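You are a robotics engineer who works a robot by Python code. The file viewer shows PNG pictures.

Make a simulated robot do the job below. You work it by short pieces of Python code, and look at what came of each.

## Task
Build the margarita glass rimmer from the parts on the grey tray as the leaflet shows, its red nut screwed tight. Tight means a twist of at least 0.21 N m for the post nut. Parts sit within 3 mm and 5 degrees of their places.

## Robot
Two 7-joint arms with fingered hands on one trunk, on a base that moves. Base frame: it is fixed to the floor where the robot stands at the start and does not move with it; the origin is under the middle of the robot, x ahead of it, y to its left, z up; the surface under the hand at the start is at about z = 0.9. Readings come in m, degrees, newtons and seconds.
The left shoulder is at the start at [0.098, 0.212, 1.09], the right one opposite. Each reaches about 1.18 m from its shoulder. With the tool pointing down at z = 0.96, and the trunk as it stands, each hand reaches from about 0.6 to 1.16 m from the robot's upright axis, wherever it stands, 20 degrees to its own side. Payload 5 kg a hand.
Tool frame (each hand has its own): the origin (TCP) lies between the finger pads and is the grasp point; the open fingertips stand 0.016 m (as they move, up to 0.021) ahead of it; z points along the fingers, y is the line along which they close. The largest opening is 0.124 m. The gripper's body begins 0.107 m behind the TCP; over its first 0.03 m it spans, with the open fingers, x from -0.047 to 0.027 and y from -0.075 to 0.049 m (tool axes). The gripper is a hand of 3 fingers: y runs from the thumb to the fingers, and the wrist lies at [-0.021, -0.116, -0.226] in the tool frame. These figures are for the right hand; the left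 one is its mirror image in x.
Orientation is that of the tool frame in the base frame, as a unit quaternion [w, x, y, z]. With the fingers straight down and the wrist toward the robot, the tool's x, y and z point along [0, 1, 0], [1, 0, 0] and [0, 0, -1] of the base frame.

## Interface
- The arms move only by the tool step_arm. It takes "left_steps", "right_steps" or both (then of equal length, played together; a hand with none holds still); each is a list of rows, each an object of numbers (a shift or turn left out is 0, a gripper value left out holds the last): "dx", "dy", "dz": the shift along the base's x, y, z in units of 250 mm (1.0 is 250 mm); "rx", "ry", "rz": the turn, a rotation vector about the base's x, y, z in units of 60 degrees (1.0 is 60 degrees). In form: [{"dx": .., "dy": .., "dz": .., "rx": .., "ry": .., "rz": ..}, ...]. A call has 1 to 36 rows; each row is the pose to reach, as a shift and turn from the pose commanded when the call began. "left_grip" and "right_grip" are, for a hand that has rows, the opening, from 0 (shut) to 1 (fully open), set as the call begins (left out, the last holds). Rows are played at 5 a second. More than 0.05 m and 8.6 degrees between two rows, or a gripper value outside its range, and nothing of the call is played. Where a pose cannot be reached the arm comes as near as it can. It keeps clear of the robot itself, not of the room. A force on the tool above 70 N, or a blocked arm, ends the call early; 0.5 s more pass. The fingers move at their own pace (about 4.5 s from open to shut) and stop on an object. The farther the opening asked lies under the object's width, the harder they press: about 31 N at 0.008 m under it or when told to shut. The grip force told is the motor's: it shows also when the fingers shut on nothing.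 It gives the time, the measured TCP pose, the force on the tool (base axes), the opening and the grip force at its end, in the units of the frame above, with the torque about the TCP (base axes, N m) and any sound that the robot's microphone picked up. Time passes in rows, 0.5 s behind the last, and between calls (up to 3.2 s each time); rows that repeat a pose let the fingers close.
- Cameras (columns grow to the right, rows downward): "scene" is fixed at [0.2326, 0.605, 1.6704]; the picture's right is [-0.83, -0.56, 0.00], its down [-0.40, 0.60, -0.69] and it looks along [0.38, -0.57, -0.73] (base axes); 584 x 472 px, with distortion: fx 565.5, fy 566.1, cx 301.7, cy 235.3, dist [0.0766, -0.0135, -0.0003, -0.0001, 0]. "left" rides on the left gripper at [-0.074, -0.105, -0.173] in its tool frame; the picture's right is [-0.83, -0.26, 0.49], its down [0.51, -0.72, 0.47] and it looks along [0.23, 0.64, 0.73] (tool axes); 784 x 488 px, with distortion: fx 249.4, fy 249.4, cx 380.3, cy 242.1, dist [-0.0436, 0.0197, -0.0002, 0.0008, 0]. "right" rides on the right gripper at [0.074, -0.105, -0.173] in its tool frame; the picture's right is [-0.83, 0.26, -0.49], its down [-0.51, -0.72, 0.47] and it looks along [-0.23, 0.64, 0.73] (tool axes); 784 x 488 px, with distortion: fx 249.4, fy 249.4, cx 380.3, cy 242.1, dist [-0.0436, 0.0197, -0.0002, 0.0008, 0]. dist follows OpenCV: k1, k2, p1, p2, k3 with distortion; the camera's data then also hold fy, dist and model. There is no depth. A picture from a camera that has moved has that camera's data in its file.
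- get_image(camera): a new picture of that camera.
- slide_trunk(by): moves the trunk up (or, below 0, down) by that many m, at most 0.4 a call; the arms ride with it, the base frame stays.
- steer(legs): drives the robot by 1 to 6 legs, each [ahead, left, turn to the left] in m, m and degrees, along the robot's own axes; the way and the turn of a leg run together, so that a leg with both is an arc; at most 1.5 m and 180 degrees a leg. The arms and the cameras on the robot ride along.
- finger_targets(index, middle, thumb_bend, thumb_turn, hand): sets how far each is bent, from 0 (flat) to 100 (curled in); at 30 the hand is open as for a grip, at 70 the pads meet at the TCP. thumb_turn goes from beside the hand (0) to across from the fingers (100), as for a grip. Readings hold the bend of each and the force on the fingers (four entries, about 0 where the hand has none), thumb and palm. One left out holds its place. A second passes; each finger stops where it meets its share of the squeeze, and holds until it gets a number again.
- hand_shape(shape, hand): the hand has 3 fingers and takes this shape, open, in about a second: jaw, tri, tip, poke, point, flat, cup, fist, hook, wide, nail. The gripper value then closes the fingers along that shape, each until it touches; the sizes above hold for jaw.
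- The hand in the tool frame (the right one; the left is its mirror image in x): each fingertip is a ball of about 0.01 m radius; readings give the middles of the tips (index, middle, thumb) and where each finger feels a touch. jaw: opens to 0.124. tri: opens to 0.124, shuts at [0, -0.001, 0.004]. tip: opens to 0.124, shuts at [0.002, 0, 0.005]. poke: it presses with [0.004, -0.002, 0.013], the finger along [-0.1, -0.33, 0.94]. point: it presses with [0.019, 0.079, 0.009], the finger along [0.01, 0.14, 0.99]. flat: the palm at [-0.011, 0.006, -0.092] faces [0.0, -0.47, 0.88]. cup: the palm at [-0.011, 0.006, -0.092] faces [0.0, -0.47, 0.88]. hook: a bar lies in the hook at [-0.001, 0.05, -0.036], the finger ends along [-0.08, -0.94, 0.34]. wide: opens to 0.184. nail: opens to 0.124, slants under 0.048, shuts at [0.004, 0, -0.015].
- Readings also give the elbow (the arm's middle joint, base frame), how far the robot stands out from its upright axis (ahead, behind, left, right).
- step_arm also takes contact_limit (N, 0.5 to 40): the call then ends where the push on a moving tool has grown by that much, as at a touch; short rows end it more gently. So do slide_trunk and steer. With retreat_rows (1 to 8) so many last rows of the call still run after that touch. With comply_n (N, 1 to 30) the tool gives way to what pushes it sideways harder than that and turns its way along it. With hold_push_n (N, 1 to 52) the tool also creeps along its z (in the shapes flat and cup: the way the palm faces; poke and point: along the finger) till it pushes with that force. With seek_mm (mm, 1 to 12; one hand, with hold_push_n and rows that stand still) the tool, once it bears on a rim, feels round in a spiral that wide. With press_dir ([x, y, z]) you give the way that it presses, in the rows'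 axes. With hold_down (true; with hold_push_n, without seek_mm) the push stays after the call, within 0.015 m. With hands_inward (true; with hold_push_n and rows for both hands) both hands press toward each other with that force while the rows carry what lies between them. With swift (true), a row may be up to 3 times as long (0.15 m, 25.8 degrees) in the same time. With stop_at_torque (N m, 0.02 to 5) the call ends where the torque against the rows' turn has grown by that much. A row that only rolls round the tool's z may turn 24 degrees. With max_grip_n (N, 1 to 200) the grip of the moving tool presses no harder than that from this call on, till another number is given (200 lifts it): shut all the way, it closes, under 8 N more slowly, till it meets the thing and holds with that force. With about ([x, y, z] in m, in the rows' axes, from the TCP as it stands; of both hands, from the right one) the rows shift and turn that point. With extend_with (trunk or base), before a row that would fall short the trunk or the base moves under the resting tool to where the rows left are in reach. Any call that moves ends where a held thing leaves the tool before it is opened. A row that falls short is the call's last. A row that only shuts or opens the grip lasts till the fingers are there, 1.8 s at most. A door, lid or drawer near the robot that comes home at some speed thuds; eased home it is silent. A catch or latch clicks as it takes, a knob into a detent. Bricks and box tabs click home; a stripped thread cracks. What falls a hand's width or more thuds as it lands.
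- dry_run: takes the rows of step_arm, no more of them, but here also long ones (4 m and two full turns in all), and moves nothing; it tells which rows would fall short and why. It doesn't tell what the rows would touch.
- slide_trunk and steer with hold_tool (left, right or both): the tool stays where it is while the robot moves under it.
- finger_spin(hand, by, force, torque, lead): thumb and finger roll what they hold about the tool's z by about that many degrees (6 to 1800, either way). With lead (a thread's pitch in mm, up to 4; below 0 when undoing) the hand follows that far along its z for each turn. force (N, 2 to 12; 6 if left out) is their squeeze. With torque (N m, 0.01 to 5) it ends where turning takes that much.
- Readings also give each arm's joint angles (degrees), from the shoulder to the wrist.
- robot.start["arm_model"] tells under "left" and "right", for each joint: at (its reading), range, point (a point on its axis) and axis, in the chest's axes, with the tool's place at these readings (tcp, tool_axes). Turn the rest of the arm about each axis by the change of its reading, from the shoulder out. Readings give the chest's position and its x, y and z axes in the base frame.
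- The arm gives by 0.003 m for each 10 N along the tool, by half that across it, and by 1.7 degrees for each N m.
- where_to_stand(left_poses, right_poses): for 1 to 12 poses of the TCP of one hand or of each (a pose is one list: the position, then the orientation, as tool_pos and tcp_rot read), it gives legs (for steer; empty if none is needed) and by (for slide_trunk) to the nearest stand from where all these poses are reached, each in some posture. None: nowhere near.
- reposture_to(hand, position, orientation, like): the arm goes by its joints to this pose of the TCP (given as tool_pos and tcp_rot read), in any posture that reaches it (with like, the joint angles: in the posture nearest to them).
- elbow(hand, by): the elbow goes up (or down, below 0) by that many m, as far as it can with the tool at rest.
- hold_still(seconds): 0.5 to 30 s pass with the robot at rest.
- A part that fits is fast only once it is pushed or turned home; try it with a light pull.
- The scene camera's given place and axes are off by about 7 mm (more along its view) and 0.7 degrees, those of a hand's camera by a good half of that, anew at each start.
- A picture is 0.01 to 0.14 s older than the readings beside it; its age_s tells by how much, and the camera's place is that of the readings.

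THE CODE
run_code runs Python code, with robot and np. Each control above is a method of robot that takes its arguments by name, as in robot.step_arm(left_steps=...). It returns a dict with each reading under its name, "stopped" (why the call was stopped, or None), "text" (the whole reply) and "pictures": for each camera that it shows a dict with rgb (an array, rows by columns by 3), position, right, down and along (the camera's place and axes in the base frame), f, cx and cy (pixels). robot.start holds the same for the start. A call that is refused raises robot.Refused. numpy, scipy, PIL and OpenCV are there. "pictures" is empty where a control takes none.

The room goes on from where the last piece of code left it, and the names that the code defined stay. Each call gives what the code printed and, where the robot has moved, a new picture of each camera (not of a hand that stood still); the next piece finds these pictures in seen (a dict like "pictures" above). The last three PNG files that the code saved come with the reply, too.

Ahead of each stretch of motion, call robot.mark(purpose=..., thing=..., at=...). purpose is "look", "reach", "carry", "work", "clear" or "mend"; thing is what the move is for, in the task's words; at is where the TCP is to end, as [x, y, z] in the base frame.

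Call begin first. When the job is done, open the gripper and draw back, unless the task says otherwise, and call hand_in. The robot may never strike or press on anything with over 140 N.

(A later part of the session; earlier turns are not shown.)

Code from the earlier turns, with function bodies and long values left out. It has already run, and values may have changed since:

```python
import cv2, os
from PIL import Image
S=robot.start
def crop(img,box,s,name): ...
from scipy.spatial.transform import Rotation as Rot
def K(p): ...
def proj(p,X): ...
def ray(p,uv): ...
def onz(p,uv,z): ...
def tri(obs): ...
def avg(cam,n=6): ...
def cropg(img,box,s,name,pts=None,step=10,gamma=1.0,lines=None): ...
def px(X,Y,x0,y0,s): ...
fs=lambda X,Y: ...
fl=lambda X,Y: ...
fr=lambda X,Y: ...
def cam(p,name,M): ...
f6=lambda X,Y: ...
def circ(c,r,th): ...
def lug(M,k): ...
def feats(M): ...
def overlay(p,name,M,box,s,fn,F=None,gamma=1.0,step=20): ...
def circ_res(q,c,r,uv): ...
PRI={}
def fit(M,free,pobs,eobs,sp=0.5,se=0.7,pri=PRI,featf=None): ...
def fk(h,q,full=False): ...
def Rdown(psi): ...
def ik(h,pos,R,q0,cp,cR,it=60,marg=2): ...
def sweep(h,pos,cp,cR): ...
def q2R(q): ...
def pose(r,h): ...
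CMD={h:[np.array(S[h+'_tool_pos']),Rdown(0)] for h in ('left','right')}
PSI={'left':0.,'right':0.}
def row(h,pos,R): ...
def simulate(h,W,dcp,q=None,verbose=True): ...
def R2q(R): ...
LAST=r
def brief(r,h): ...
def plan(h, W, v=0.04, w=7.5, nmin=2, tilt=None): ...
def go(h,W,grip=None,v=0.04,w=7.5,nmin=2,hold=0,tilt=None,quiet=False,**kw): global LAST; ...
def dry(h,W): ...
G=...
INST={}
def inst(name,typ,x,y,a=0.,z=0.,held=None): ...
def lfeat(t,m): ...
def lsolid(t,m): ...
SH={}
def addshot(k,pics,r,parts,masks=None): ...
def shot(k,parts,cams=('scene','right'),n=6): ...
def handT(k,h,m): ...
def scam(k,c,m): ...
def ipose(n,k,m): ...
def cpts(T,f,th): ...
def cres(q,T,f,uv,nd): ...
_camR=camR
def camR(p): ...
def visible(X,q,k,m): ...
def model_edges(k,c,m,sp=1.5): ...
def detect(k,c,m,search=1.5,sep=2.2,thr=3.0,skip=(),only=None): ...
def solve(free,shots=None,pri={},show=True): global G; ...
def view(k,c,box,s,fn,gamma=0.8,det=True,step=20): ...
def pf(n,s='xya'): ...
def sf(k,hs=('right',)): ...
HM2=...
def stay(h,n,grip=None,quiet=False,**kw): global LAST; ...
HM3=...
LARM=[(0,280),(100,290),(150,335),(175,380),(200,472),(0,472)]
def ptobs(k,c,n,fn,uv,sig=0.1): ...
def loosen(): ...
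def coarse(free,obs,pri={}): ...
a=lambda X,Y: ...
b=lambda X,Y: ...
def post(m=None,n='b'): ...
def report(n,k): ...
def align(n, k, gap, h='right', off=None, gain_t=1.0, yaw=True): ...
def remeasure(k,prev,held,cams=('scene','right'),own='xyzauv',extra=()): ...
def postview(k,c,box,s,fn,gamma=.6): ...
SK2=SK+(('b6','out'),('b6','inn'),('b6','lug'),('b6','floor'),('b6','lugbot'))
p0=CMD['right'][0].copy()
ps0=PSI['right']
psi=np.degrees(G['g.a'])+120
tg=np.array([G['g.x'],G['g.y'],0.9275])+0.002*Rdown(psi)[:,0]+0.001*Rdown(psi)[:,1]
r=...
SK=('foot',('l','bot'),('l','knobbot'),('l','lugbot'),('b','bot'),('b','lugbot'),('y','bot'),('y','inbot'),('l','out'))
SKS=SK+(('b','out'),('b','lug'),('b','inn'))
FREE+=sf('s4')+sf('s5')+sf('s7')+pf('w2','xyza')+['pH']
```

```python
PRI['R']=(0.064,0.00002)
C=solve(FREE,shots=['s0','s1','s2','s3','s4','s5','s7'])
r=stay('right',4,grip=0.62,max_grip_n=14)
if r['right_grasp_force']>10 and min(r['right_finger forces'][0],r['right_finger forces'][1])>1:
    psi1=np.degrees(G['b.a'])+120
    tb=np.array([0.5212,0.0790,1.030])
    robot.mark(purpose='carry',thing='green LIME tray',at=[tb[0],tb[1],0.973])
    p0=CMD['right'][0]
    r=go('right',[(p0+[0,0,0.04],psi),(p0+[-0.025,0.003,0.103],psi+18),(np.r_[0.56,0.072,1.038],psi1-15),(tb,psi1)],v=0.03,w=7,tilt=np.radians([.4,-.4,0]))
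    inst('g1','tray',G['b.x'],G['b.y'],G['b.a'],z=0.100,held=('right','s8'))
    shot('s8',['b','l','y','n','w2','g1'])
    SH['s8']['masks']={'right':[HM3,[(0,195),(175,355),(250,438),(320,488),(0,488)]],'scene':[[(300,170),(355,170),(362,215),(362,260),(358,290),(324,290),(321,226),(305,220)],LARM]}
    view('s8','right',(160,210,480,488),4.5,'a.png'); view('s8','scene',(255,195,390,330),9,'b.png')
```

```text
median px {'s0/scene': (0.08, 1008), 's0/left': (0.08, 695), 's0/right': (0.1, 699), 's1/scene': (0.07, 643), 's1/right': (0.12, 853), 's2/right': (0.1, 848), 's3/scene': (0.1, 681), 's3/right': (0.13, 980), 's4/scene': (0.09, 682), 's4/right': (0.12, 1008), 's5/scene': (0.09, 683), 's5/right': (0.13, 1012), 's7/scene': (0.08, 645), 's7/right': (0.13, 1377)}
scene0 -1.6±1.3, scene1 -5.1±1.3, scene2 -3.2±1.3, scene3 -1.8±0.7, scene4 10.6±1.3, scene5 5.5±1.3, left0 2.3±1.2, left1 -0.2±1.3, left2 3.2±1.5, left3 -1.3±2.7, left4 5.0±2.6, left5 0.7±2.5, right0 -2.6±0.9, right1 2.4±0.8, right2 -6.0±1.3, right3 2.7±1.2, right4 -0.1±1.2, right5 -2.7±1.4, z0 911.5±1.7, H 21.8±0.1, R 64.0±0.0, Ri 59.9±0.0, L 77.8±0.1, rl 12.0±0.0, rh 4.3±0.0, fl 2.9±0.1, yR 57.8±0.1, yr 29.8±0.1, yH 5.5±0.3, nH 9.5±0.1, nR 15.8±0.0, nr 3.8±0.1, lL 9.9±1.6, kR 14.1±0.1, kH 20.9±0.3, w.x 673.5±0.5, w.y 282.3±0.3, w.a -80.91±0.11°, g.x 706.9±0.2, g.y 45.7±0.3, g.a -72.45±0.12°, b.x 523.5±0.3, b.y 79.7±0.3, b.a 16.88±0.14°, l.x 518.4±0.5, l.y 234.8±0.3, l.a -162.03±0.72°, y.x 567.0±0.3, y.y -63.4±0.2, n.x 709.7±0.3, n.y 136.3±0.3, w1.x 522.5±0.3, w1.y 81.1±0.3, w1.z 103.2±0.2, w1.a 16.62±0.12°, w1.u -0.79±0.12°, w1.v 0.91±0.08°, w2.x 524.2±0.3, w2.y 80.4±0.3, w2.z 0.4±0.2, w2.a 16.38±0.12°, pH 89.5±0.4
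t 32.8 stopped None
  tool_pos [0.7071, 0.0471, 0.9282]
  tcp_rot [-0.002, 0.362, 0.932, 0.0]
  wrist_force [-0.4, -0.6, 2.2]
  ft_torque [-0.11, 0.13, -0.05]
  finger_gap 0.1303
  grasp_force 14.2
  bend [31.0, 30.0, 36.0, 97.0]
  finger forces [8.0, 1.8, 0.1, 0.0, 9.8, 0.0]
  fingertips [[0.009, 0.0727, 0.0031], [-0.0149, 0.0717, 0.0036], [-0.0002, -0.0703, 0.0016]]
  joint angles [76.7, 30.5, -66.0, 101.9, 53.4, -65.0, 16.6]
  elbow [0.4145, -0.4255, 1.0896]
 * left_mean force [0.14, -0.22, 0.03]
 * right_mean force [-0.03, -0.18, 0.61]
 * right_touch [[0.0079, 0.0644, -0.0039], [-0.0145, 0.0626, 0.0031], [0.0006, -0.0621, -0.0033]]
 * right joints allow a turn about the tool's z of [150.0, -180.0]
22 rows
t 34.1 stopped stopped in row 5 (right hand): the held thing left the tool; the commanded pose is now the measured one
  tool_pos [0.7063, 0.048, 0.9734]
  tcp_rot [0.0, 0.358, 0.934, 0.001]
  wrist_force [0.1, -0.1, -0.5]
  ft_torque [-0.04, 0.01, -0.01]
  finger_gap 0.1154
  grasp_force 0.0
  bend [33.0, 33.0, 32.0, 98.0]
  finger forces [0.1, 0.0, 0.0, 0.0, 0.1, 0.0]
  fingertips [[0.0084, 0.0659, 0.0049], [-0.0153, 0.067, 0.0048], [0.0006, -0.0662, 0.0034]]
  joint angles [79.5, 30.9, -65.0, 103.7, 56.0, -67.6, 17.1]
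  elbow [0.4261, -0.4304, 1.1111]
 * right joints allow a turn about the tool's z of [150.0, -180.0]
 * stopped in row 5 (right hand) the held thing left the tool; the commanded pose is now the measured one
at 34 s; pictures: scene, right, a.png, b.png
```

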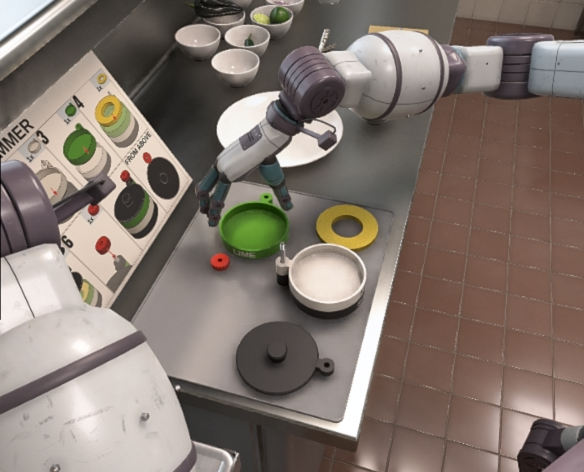

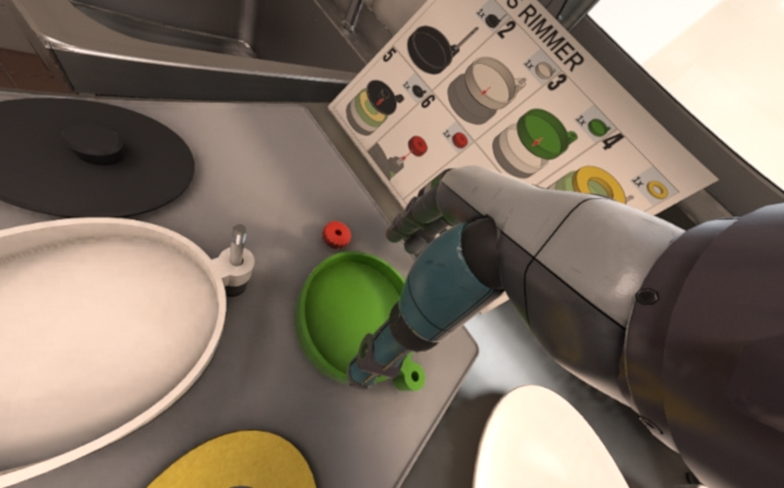

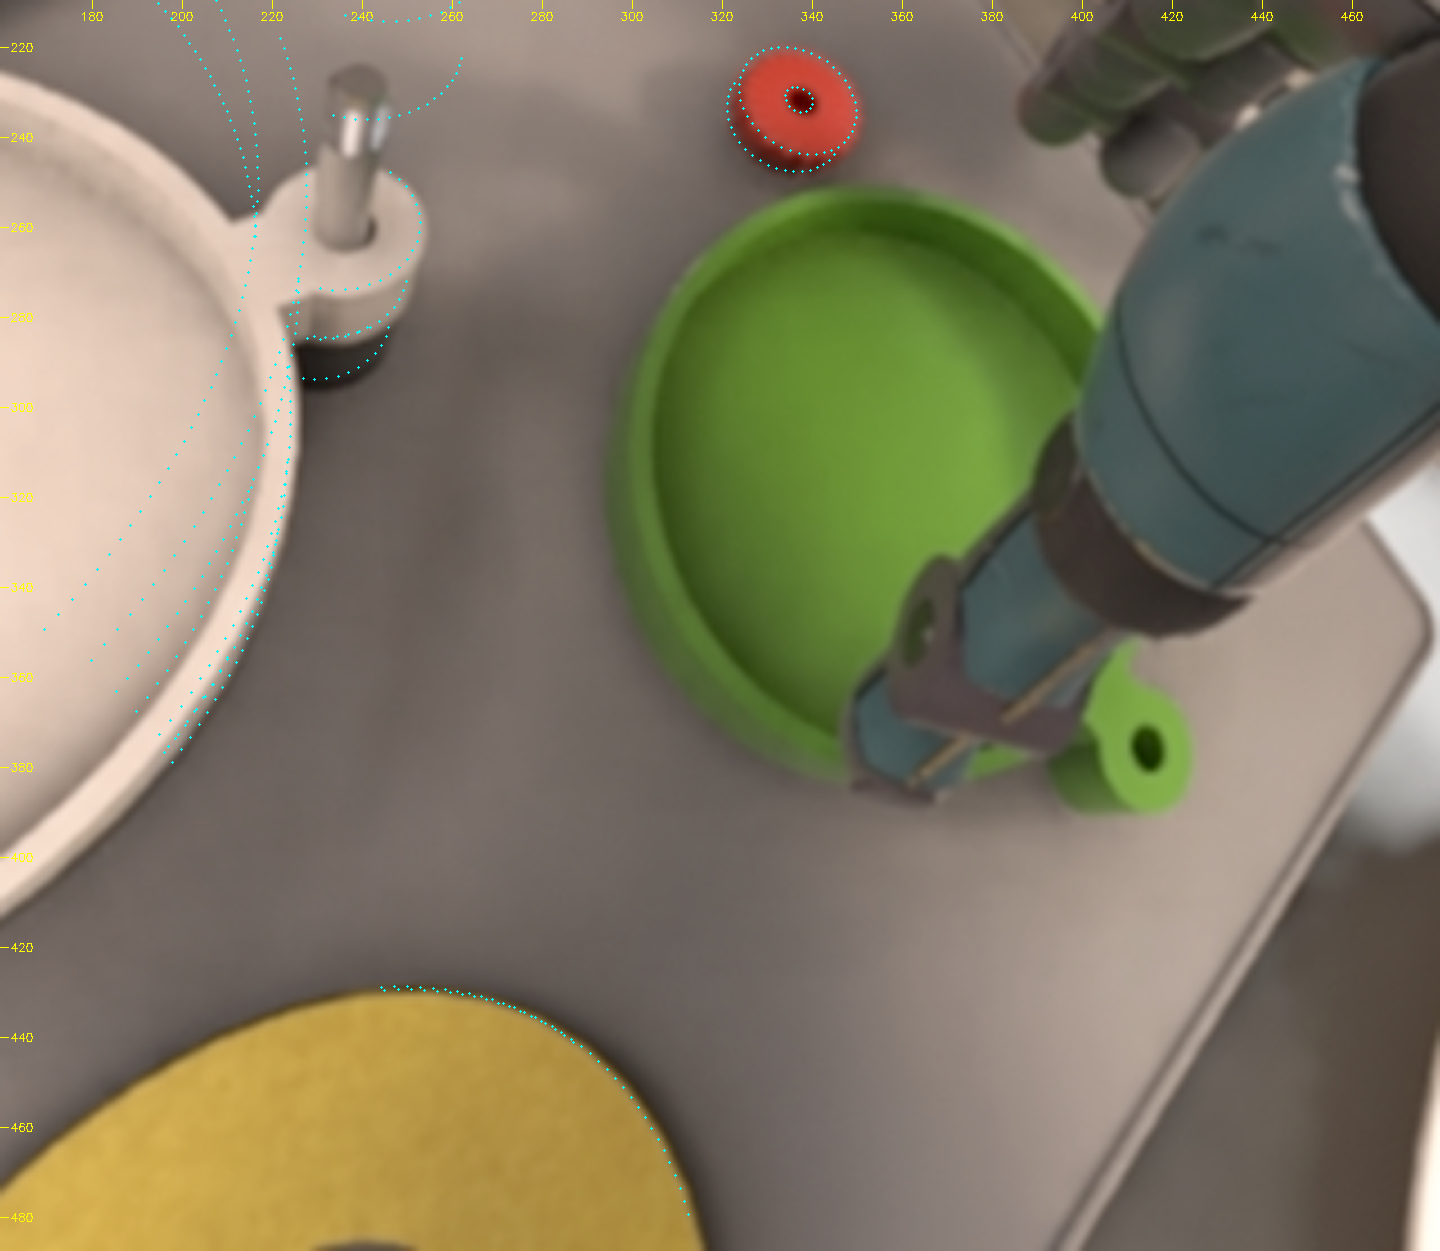

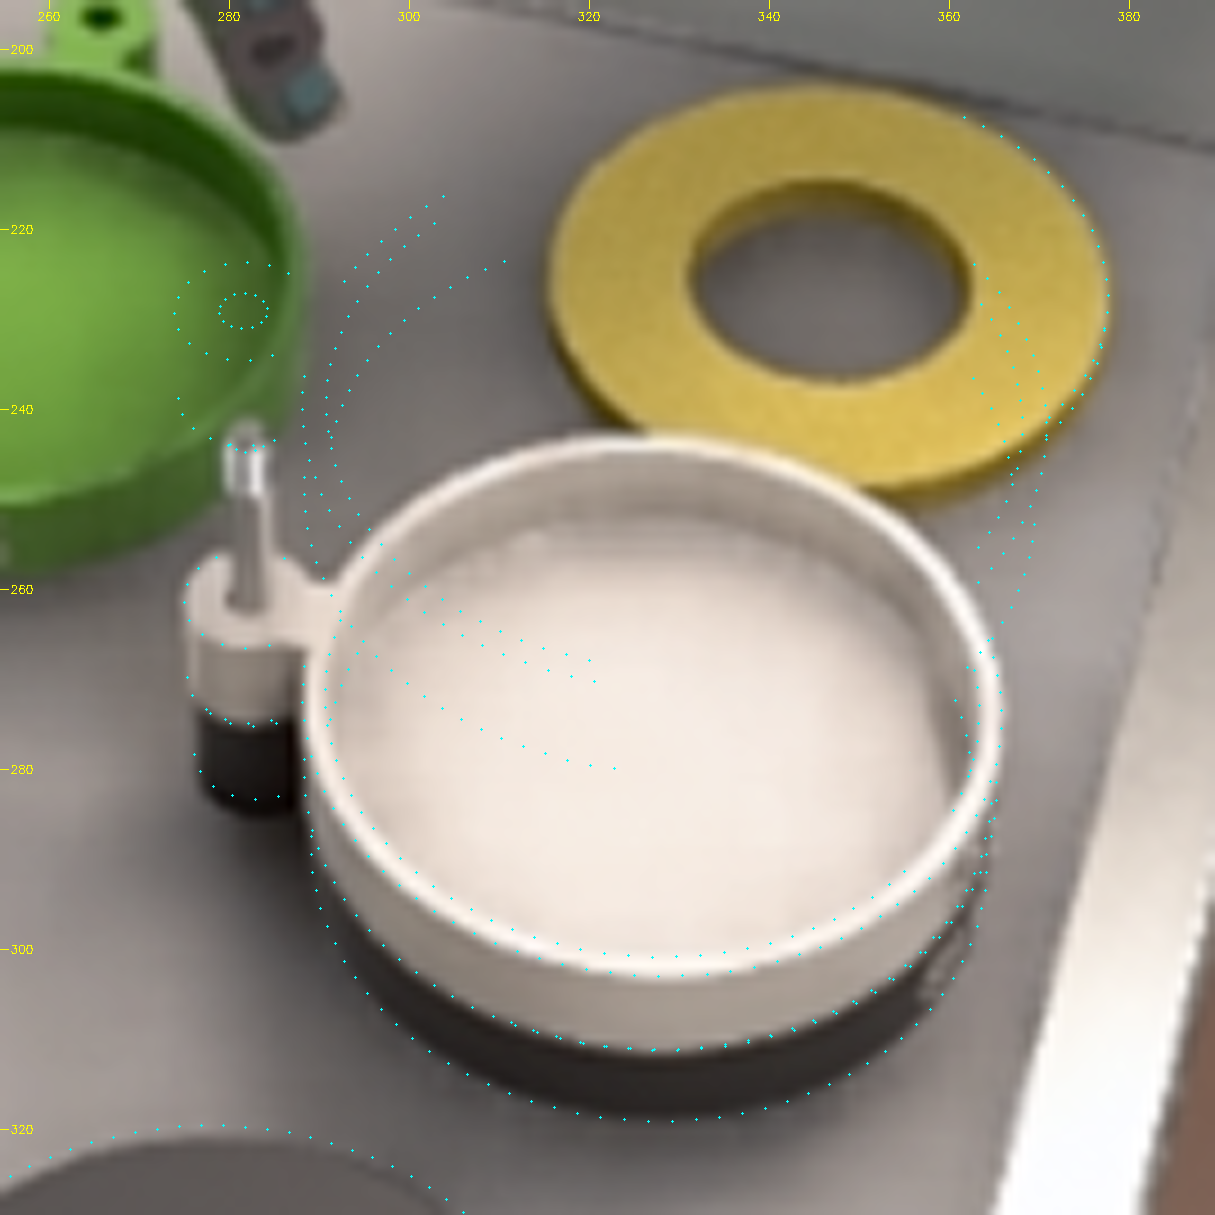

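```python
p,R=pose(LAST,'right'); CMD['right']=[p,R]; PSI['right']=np.degrees(np.arctan2(R[1,1],R[0,1])); print(p,PSI)
def rect(k,c,h='right',ys=(-.115,.115),zs=(-.11,.025),res=0.0003,x=0.0):
    p,R=pose(SH[k]['r'],h); q=scam(k,c,G)
    Y,Z=np.meshgrid(np.arange(*ys,res),np.arange(*zs,res)); X=p+np.stack([np.full(Y.size,x),Y.ravel(),Z.ravel()],1)@R.T
    uv=proj(q,X).reshape(*Y.shape,2).astype(np.float32)
    im=cv2.remap((255*(q['rgb']/255.)**.6).astype(np.uint8),uv[...,0],uv[...,1],cv2.INTER_CUBIC)
    for t in SH[k]['r'][h+'_fingertips']: cv2.circle(im,(int((t[1]-ys[0])/res),int((t[2]-zs[0])/res)),int(.009/res),(255,255,0),1)
    cv2.putText(im,k+' '+str(SH[k]['r'][h+'_finger_gap']),(5,15),0,.5,(255,0,0),1); return im
Image.fromarray(np.vstack([np.hstack([rect('s1','scene'),rect('s2','scene')]),np.hstack([rect('s7','scene'),rect('s0','scene')]),np.hstack([rect('s8','scene'),rect('s3','right')])])).save('a.png')
Image.fromarray(np.hstack([cv2.resize((255*(SH[k]['pics']['right']['rgb'][300:440,330:430]/255.)**.6).astype(np.uint8),None,fx=3.5,fy=3.5,interpolation=cv2.INTER_CUBIC) for k in ('s1','s2','s3','s0','s8')])).save('b.png')
inst('g2','tray',G['g.x']-.003,G['g.y']-.002,G['g.a']+.03); SH['s8']['parts']=['b','l','y','n','w2','g2']
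SH['s8']['masks']={'right':[HM3],'scene':[[(190,180),(260,110),(340,110),(340,160),(290,180),(296,212),(280,216),(262,188),(232,188),(222,232),(195,222)],LARM]}
coarse(sf('s8')+pf('g2'),[('s8','right','g2','hole',a(1148,749),'c'),('s8','scene','g2','hole',b(101,17),'c'),('s8','right','n','hole',a(801,101),'c'),('s8','right','g2','out',[a(860,186)],'e'),('s8','right','g2','inn',[a(653,440),a(780,700)],'e')],pri={'g2.a':.1})
for se in (1.8,1.2):
    for c in ('scene','right'): detect('s8',c,G,search=se,sep=max(2.0,se*1.3),skip=SKS,thr=2)
    solve(sf('s8')+pf('g2'),shots=['s8'],show=se<1.5)
```

```text
[0.7063 0.048  0.9734] {'left': 0.0, 'right': np.float64(48.056540601416586)}
coarse cost 1.0
median px {'s8/scene': (0.08, 706), 's8/right': (0.1, 1208)}
g2.x 703.3±0.1, g2.y 42.7±0.1, g2.a -70.85±0.10°
at 34 s; pictures: a.png, b.png
```

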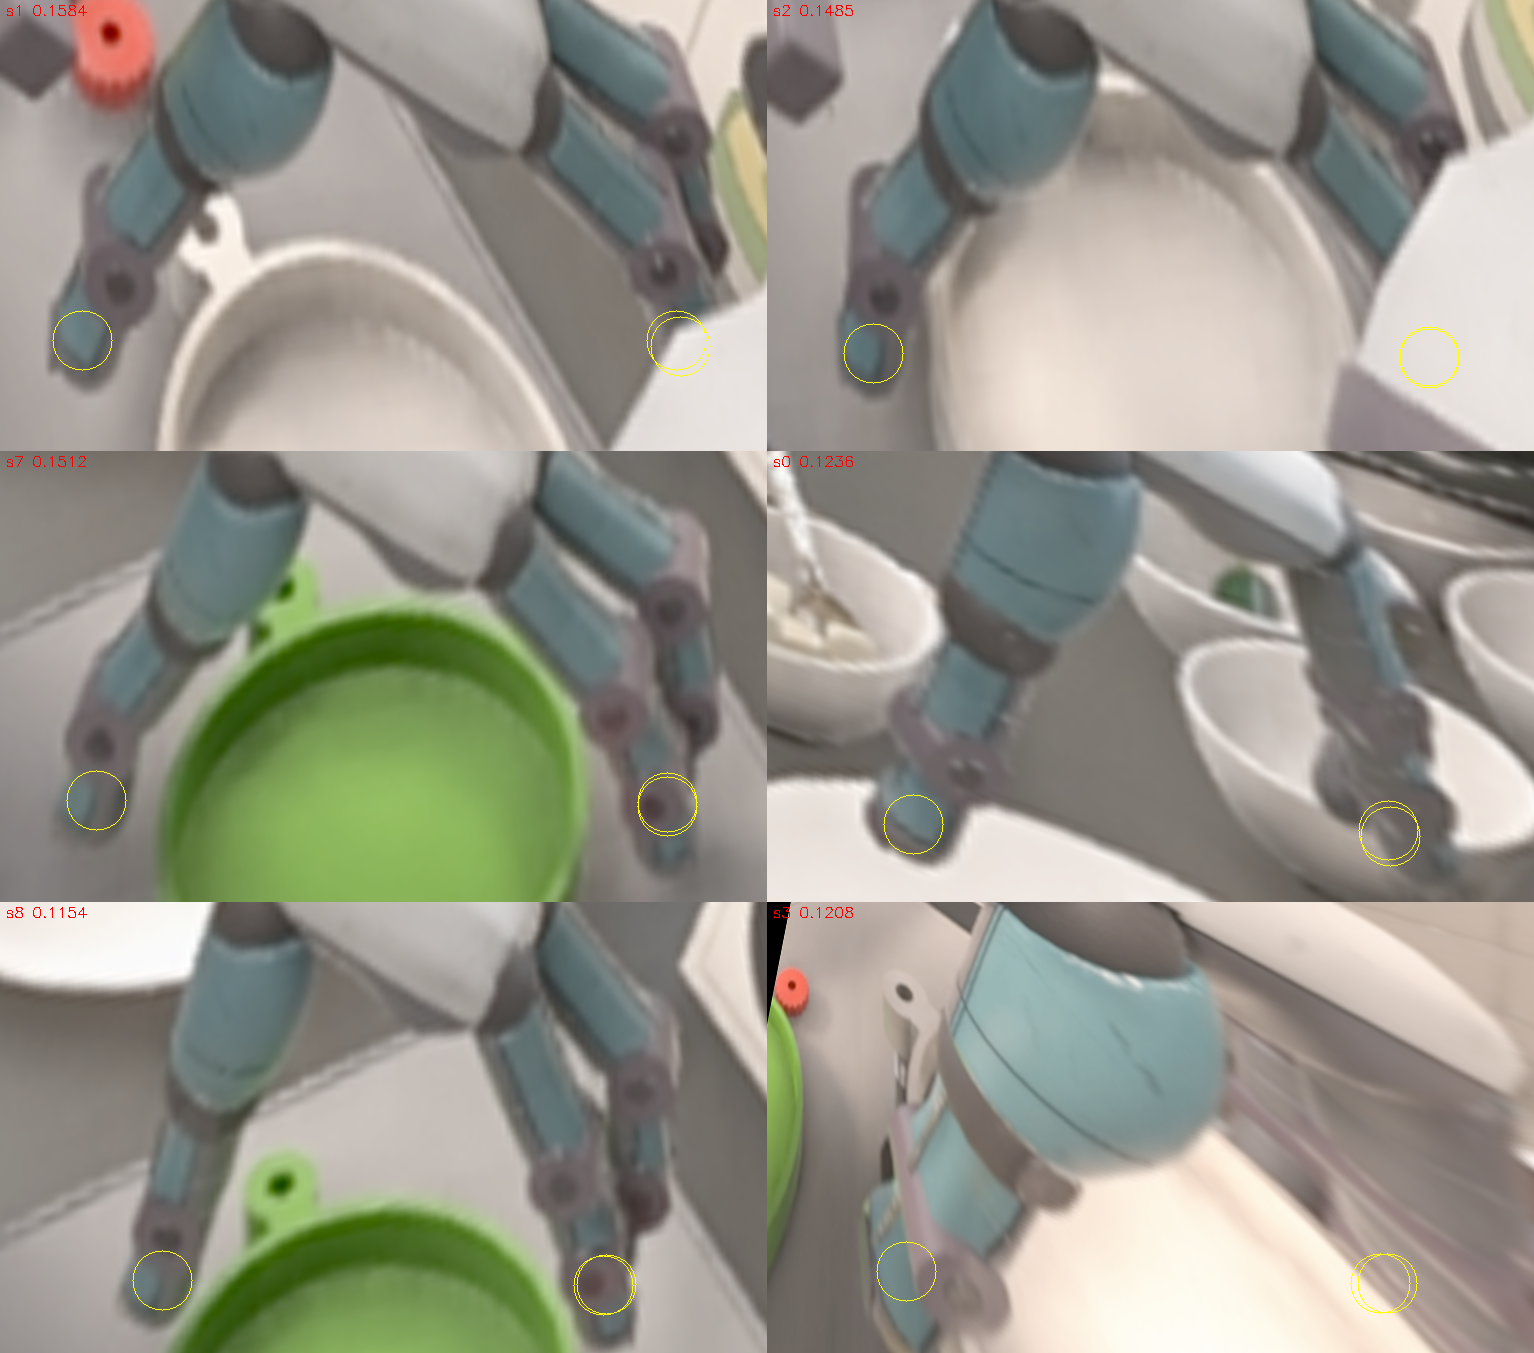

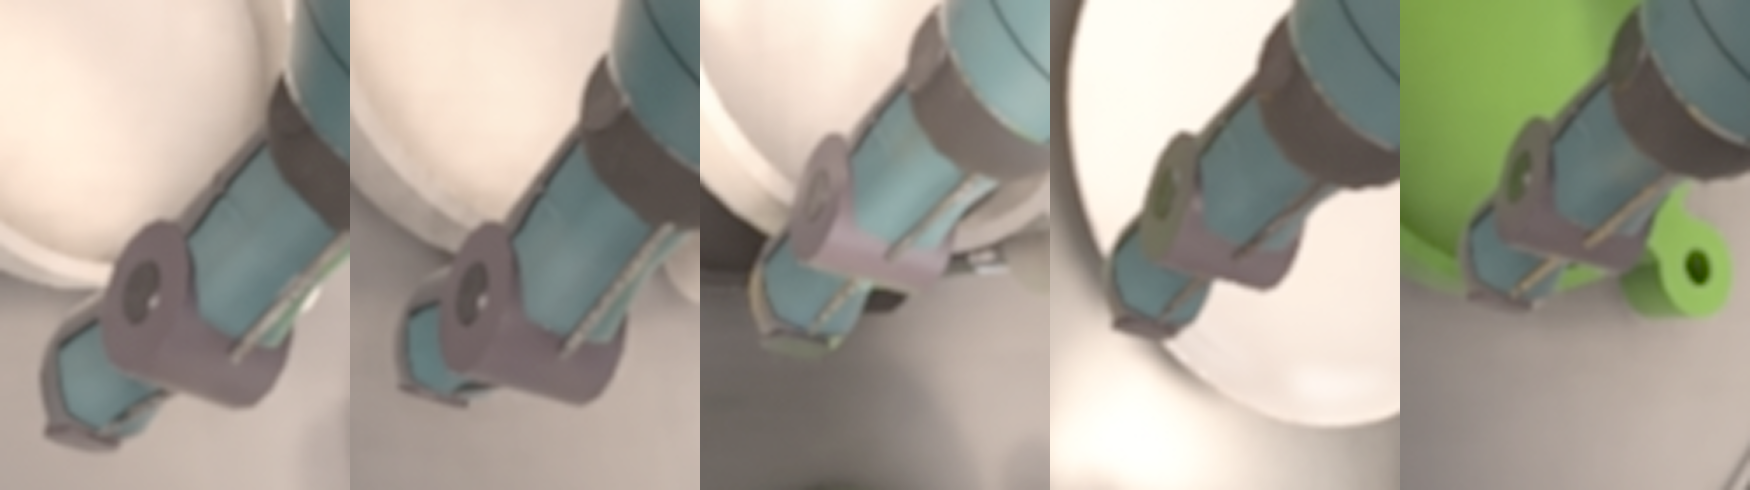

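```python
psi=np.degrees(G['g2.a'])+120
tg=np.array([G['g2.x'],G['g2.y'],0.9283])+0.0015*Rdown(psi)[:,0]+0.0015*Rdown(psi)[:,1]
robot.mark(purpose='mend',thing='green LIME tray',at=tg.tolist())
r=go('right',[(tg+[0,0,0.03],psi),(tg,psi)],grip=0.80,tilt=[0,0,0],v=0.01,nmin=9)
r=stay('right',13,grip=0.62,max_grip_n=14)
```

```text
9 rows
t 36.2 stopped None
  tool_pos [0.7022, 0.0439, 0.9287]
  tcp_rot [0.0, 0.347, 0.938, 0.001]
  wrist_force [0.4, -1.1, 0.5]
  ft_torque [0.01, 0.0, -0.01]
  finger_gap 0.1414
  grasp_force 0.0
  bend [23.0, 25.0, 0.0, 100.0]
  finger forces [0.0, 0.0, 0.0, 0.0, 0.0, 0.1]
  fingertips [[0.0078, 0.0825, -0.0011], [-0.0167, 0.0834, -0.0013], [0.0004, -0.0837, -0.0057]]
  joint angles [76.3, 31.2, -66.0, 102.3, 54.4, -64.3, 14.7]
  elbow [0.4153, -0.4304, 1.0927]
 * right joints allow a turn about the tool's z of [150.0, -180.0]
t 39.8 stopped None
  tool_pos [0.7027, 0.0446, 0.93]
  tcp_rot [0.0, 0.347, 0.938, 0.001]
  wrist_force [0.1, -0.1, 2.3]
  ft_torque [0.01, -0.01, 0.01]
  finger_gap 0.1216
  grasp_force 13.6
  bend [31.0, 33.0, 28.0, 97.0]
  finger forces [11.5, 2.7, 0.1, 0.1, 13.6, 0.0]
  fingertips [[0.0092, 0.069, 0.0054], [-0.016, 0.0666, 0.0053], [-0.0001, -0.0765, 0.0014]]
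  joint angles [76.4, 31.2, -66.0, 102.3, 54.4, -64.3, 14.7]
  elbow [0.4153, -0.4304, 1.0927]
 * left_mean force [-0.02, -0.04, 0.07]
 * right_mean force [-0.03, -0.22, 1.9]
 * right_touch [[0.0075, 0.0596, -0.0029], [-0.0142, 0.06, 0.0047], [0.0003, -0.0662, -0.0022]]
 * right joints allow a turn about the tool's z of [150.0, -180.0]
at 40 s; pictures: scene, right
```

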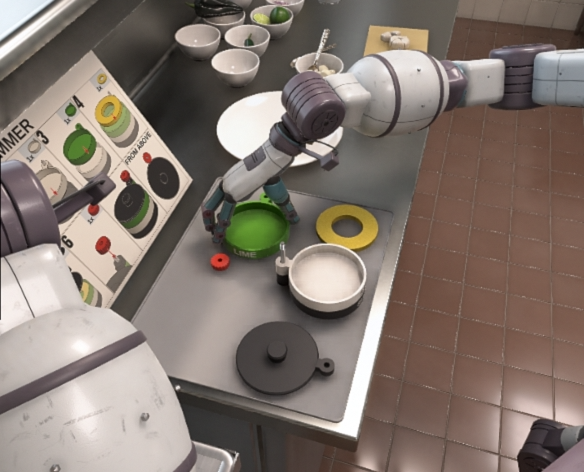

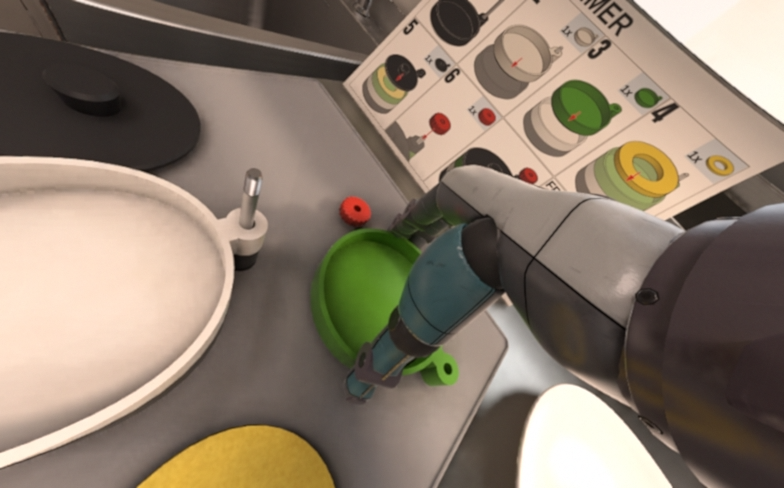

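```python
tb=np.array([0.5205,0.0797,1.031])
robot.mark(purpose='carry',thing='green LIME tray',at=[tb[0],tb[1],0.973])
p0=CMD['right'][0].copy()
r=go('right',[(p0+[0,0,0.012],psi)],v=0.003)
```

```text
6 rows
t 41.3 stopped None
  tool_pos [0.703, 0.0448, 0.9404]
  tcp_rot [0.0, 0.348, 0.938, 0.001]
  wrist_force [0.8, 0.6, -1.3]
  ft_torque [0.03, 0.02, 0.01]
  finger_gap 0.1193
  grasp_force 14.2
  bend [32.0, 33.0, 15.0, 97.0]
  finger forces [12.9, 1.5, 0.0, 0.1, 13.0, 0.1]
  fingertips [[0.0083, 0.0672, 0.0052], [-0.0163, 0.0657, 0.0066], [-0.0004, -0.078, -0.0003]]
  joint angles [77.0, 31.2, -65.5, 102.9, 55.0, -65.2, 14.9]
  elbow [0.4154, -0.4335, 1.0934]
 * right_touch [[0.0076, 0.0584, -0.0003], [-0.0142, 0.0583, 0.0059], [-0.001, -0.0681, -0.0018]]
 * right joints allow a turn about the tool's z of [150.0, -180.0]
at 41 s; pictures: scene, right
```

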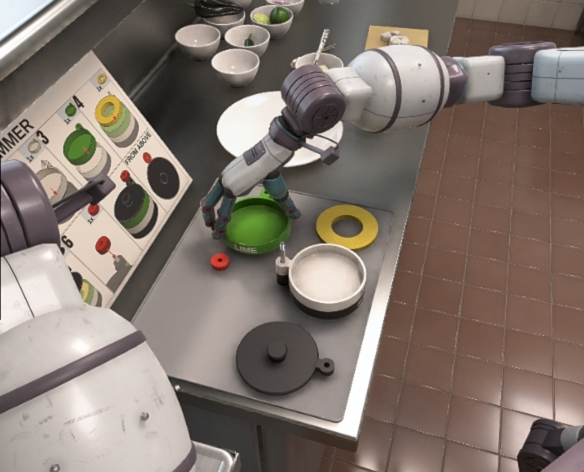

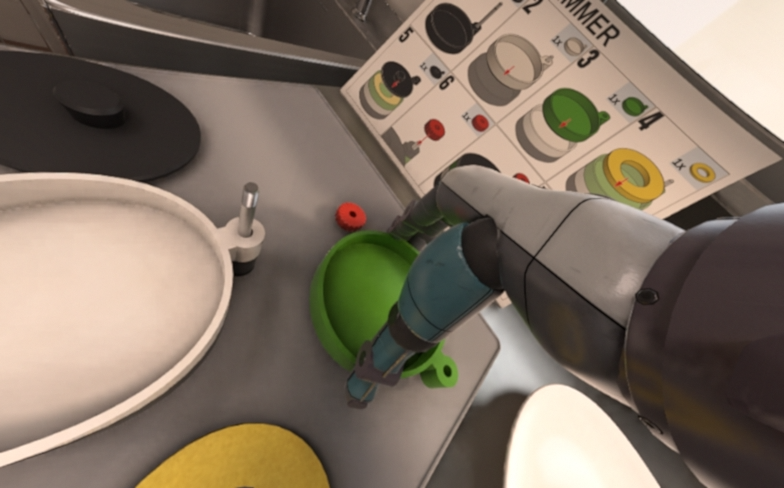

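```python
im0=seen['right']['rgb']
inst('g3','tray',G['g2.x']-.002,G['g2.y']-.002,G['g2.a'],z=0.008,held=('right','s9'))
shot('s9',['b','l','y','n','w2','g3'])
HM4=[(383,232),(420,172),(460,160),(784,190),(784,488),(690,488),(630,410),(560,365),(505,300),(450,332),(438,354),(415,360),(403,388),(380,396),(370,412),(343,410),(341,378),(352,362),(356,338),(372,334),(388,305),(400,280),(414,256)]
SH['s9']['masks']={'right':[HM4],'scene':[[(185,200),(260,120),(340,120),(340,175),(298,185),(306,220),(290,224),(262,203),(235,205),(228,245),(195,245)],LARM]}
for se in (3,2,1.2):
    for c in ('scene','right'): detect('s9',c,G,search=se,sep=max(2.0,se*1.3),skip=SKS,thr=2)
    solve(sf('s9')+pf('g3','xyzauv'),shots=['s9'],show=se<1.5)
def inhand(n,k,h='right'):
    t,R=ipose(n,k,G); p,Rt=pose(SH[k]['r'],h); p=p+np.array([G[f'{k}.{h}{i}'] for i in range(3)])
    out=[]
    for y in (-1,1):
        d=Rt[:,1]*y; d-=R[:,2]*(d@R[:,2]); out.append(Rt.T@(t+R[:,2]*G['H']+d*G['R']-p)*1e3)
    print(n,k,'rim at thumb',out[0].round(1),'at fingers',out[1].round(1),'axis in tool',np.degrees(Rt.T@R[:,2])[:2].round(2))
inhand('g3','s9'); inhand('w1','s3'); inhand('w1','s5')
r=robot.hold_still(seconds=1.5); LAST=r; brief(r,'right')
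p2=avg('right')
def shift(a_,b_,box):
    x0,y0,x1,y1=box; f=lambda im:cv2.GaussianBlur(im[y0:y1,x0:x1].astype(np.float32).mean(2),(0,0),1)
    w=np.eye(2,3,dtype=np.float32); cv2.findTransformECC(f(a_),f(b_),w,cv2.MOTION_TRANSLATION,(3,200,1e-7)); return w[:,2]
for bx in [(432,355,465,392),(305,225,375,330)]: print(shift(im0,SH['s9']['pics']['right']['rgb'],bx),shift(SH['s9']['pics']['right']['rgb'],p2['rgb'],bx))
view('s9','right',(280,200,480,420),6,'a.png',gamma=.6)
cropg(SH['s9']['pics']['scene']['rgb'],(195,170,315,270),11,'b.png',gamma=.6)
```

```text
median px {'s9/scene': (0.08, 626), 's9/right': (0.11, 1346)}
g3.x 702.5±0.1, g3.y 39.6±0.1, g3.z 10.3±0.2, g3.a -69.84±0.14°, g3.u -0.06±0.13°, g3.v 0.31±0.15°
g3 s9 rim at thumb [ -3.7 -67.8  -2.9] at fingers [-3.7 60.1 -2.1] axis in tool [-0.15  0.36]
w1 s3 rim at thumb [ -1.  -64.7  -0.4] at fingers [-1.  63.2 -0.5] axis in tool [-1.09 -0.08]
w1 s5 rim at thumb [ -2.7 -64.4  -3.6] at fingers [-2.7 63.5 -3.8] axis in tool [-1.19 -0.12]
t 42.8 stopped None
  tool_pos [0.703, 0.0449, 0.94]
  tcp_rot [-0.001, 0.347, 0.938, 0.002]
  wrist_force [-0.4, 0.0, -1.4]
  ft_torque [0.04, 0.0, -0.02]
  finger_gap 0.1214
  grasp_force 14.0
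  bend [32.0, 33.0, 25.0, 97.0]
  finger forces [13.0, 1.6, 0.0, 0.1, 13.5, 0.0]
  fingertips [[0.0083, 0.0672, 0.0052], [-0.0163, 0.0657, 0.0066], [-0.0004, -0.078, -0.0003]]
  joint angles [77.0, 31.2, -65.5, 102.8, 55.0, -65.2, 14.9]
  elbow [0.4154, -0.4335, 1.0934]
 * left_mean force [-0.03, -0.04, -0.12]
 * right_mean force [-0.03, -0.02, -1.63]
 * right_touch [[0.0082, 0.0581, -0.0009], [-0.0136, 0.0583, 0.0066], [-0.0008, -0.0678, -0.0026]]
[-0.0023  0.0061] [-0.457   0.1372]
[-0.0089  0.0163] [ 0.1161 -0.1838]
at 43 s; pictures: scene, a.png, b.png
```

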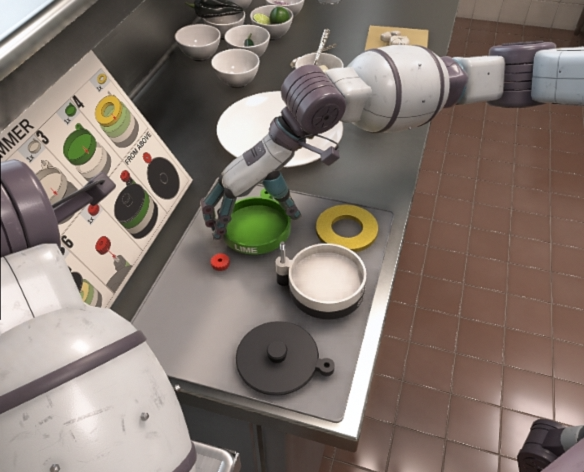

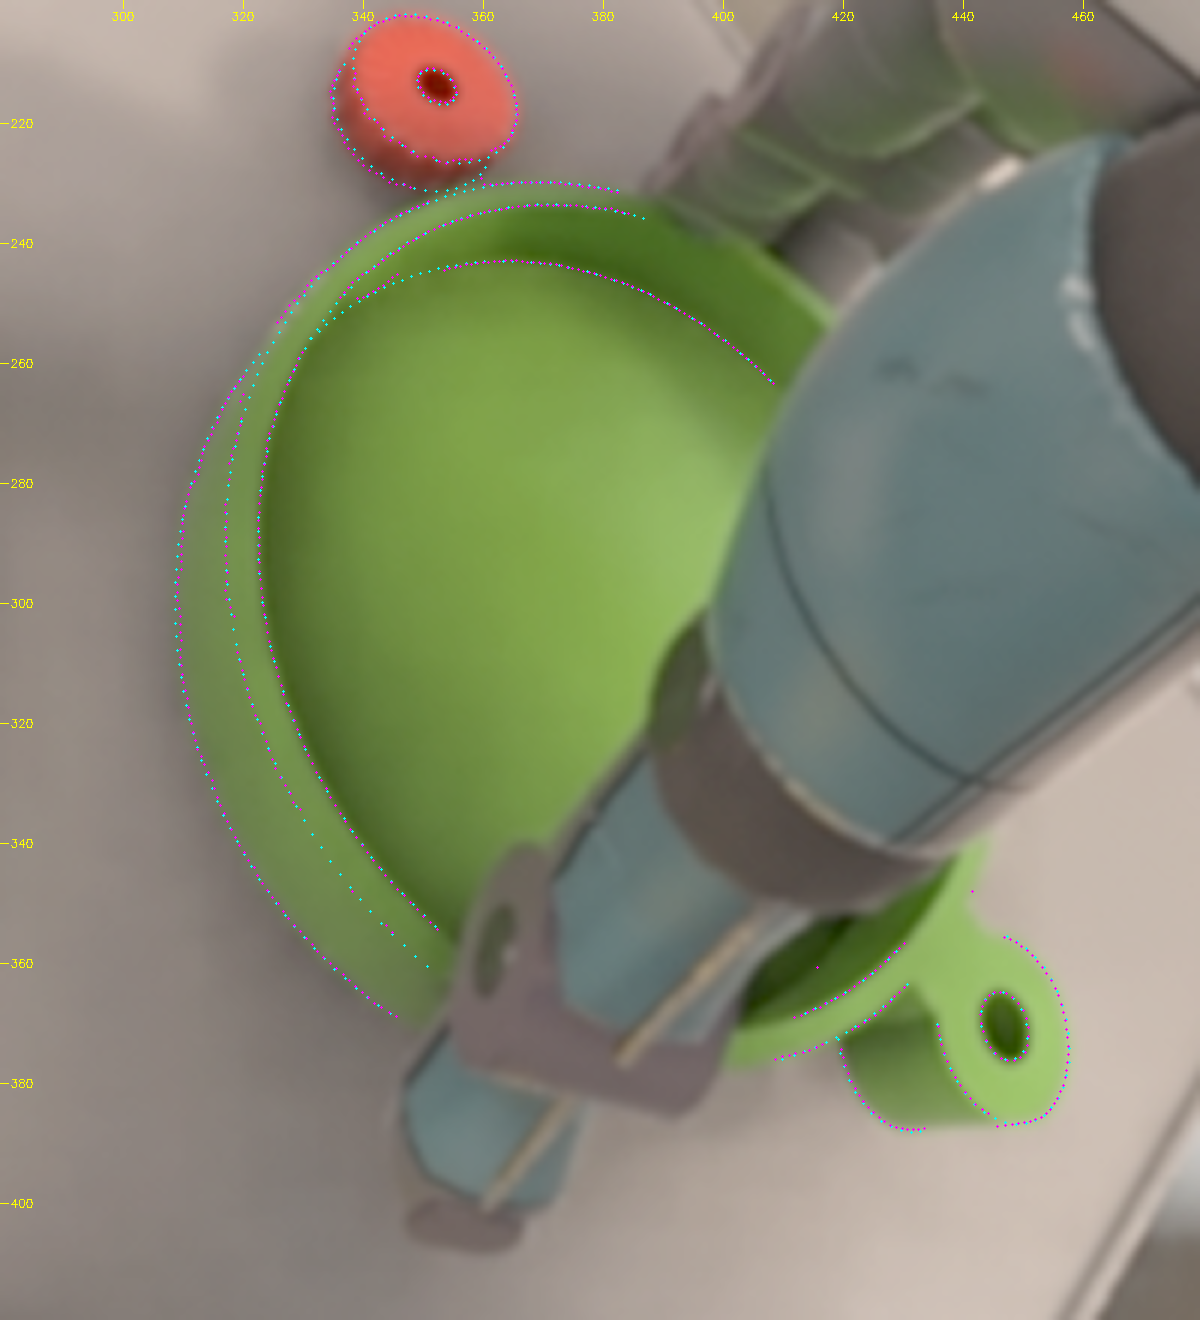

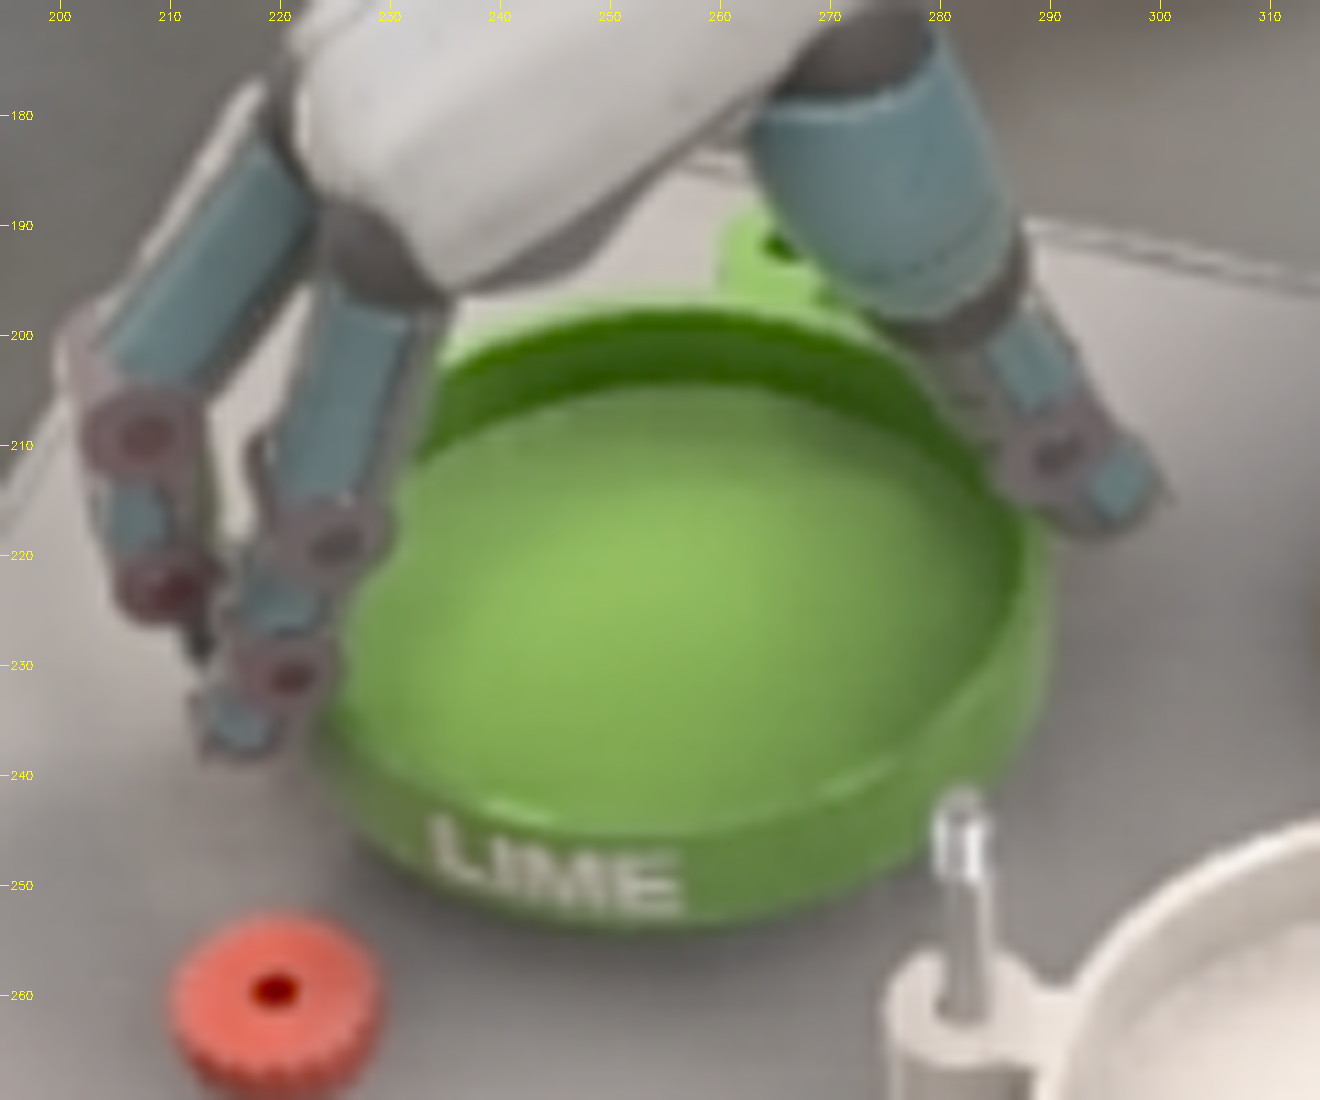

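```python
MOUNT={}
for h in('left','right'):
    p,R=pose(S,h); pc=S['pictures'][h]; Rc=_camR(pc); MOUNT[h]=(Rc.T@(p-pc['position']),Rc.T@R)
def toolT(k,h='right'):
    t,R=handT(k,h,G); return t+R@MOUNT[h][0],R@MOUNT[h][1]
def inhand(n,k,h='right'):
    t,R=ipose(n,k,G); p,Rt=toolT(k,h); out=[]
    for y in (-1,1):
        d=Rt[:,1]*y; d=d-R[:,2]*(d@R[:,2]); out.append(Rt.T@(t+R[:,2]*G['H']+d*G['R']-p)*1e3)
    print(n,k,'rim at thumb',out[0].round(1),'at fingers',out[1].round(1),'axis in tool',np.degrees(Rt.T@R[:,2])[:2].round(2),'tcp',p,'cmd',CMD[h][0])
def reinst(new,old,k,h='right'):
    t,R=ipose(old,k,G); inst(new,INST[old]['typ'],t[0],t[1],np.arctan2(R[1,0],R[0,0]),z=t[2]-G['z0'],held=(h,k))
    G[new+'.u']=-R[1,2]; G[new+'.v']=R[0,2]; SH[k]['parts']=[new if n==old else n for n in SH[k]['parts']]
def fitshot(k,free,ses=(2,1.2),skip=None,pri={}):
    hs=[c for c in SH[k]['pics'] if c!='scene']
    for se in ses:
        for c in SH[k]['pics']: detect(k,c,G,search=se,sep=max(2.0,se*1.3),skip=SKS if skip is None else skip,thr=2)
        solve(sf(k,hs)+free,shots=[k],show=se==ses[-1],pri=pri)
shot('s10',SH['s9']['parts']); SH['s10']['masks']=SH['s9']['masks']; reinst('g4','g3','s10'); fitshot('s10',pf('g4','xyzauv'),ses=(1.2,))
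inhand('g3','s9'); inhand('g4','s10'); inhand('w1','s3')
```

```text
median px {'s10/scene': (0.09, 629), 's10/right': (0.1, 1113)}
g4.x 702.3±0.1, g4.y 39.6±0.1, g4.z 9.9±0.2, g4.a -69.86±0.14°, g4.u 0.10±0.13°, g4.v 0.74±0.15°
g3 s9 rim at thumb [ -2.7 -68.1  -2.9] at fingers [-2.7 59.9 -2.1] axis in tool [-0.14  0.33] tcp [0.7033 0.0445 0.9412] cmd [0.7032 0.0448 0.9403]
g4 s10 rim at thumb [ -2.8 -68.1  -3.1] at fingers [-2.8 59.8 -2. ] axis in tool [-0.58  0.48] tcp [0.7032 0.0445 0.9407] cmd [0.7032 0.0448 0.9403]
w1 s3 rim at thumb [ -0.3 -64.8  -2.8] at fingers [-0.3 63.2 -2.9] axis in tool [-1.22 -0.04] tcp [0.522  0.0817 1.0336] cmd [0.7032 0.0448 0.9403]
at 43 s; pictures: none, as the robot has not moved
```

```python
def align(n,k,gap,h='right',off=None,gain_t=1.0,yaw=True,keep=1.0):
    t,R=ipose(n,k,G); hb=t+R@np.array([G['L'] if off is None else off,0,0]); tcp,_=toolT(k,h)
    ax=np.cross(R[:,2],[0,0,1.])*gain_t
    da=(G['b.a']-np.arctan2(R[1,0],R[0,0])+np.pi)%(2*np.pi)-np.pi if yaw is True else np.radians(yaw)
    D=Rot.from_rotvec([0,0,da]).as_matrix()@Rot.from_rotvec(ax).as_matrix()
    new=post()+[0,0,gap]-D@(hb-tcp); ps=PSI[h]+np.degrees(da)
    tilt=Rot.from_matrix(D@CMD[h][1]@Rdown(ps).T).as_rotvec()
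    return new+keep*(CMD[h][0]-tcp),ps,tilt
tb,psi1,tl=align('g4','s10',0.010,keep=0); print(tb,psi1,np.degrees(tl))
p0=CMD['right'][0].copy()
r=go('right',[(p0+[0,0,0.035],psi+1),(p0+[-0.022,0.003,0.093],psi+18),(np.r_[0.56,0.074,1.038],psi1-15),(tb,psi1)],v=0.025,w=6.5,tilt=tl)
if not r['stopped']:
    shot('s11',['b','l','y','n','w2','g4']); reinst('g5','g4','s11')
    SH['s11']['masks']={'right':[HM4,[(0,195),(175,355),(250,438),(320,488),(0,488)]],'scene':[[(300,170),(355,170),(362,215),(362,260),(358,290),(324,290),(321,226),(305,220)],LARM]}
    fitshot('s11',pf('g5','xyzauv'),ses=(3,2,1.2)); inhand('g5','s11'); report('g5','s11')
    view('s11','right',(260,210,480,420),6,'a.png',gamma=.6); view('s11','scene',(255,195,390,330),9,'b.png',gamma=.6)
```

```text
[0.5186 0.0806 1.0303] 135.8853768098906 [ 0.7359 -0.1424  0.    ]
23 rows
t 47.8 stopped None
  tool_pos [0.5184, 0.0801, 1.0306]
  tcp_rot [0.003, -0.39, 0.921, 0.006]
  wrist_force [-0.3, 0.1, -2.0]
  ft_torque [-0.01, 0.01, 0.01]
  finger_gap 0.122
  grasp_force 13.7
  bend [32.0, 34.0, 33.0, 97.0]
  finger forces [13.3, 1.7, 0.1, 0.0, 14.6, 0.1]
  fingertips [[0.0083, 0.0672, 0.0052], [-0.0163, 0.0657, 0.0066], [0.0001, -0.0779, 0.0004]]
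  joint angles [83.5, 24.8, -65.2, 106.1, 102.6, -88.7, -58.3]
  elbow [0.4577, -0.3829, 1.1309]
 * right_touch [[0.0088, 0.0583, -0.0013], [-0.0139, 0.0579, 0.0066], [-0.0008, -0.0685, -0.0025]]
 * right joints allow a turn about the tool's z of [200.0, -130.0]
median px {'s11/scene': (0.1, 563), 's11/right': (0.1, 917)}
g5.x 523.7±0.1, g5.y 79.6±0.1, g5.z 101.0±0.2, g5.a 16.57±0.12°, g5.u -0.71±0.17°, g5.v 0.45±0.10°
g5 s11 rim at thumb [ -2.6 -68.1  -3.8] at fingers [-2.5 59.8 -2.1] axis in tool [-1.49  0.74] tcp [0.5191 0.081  1.0314] cmd [0.5186 0.0806 1.0303]
hole bottom-post top mm [ 0.3755 -0.4485 10.6373] hole top [ 0.5458 -0.1786 32.4309] tilt deg [0.4478 0.7095] yaw diff -0.3107579157301232
at 48 s; pictures: scene, right, a.png, b.png
```

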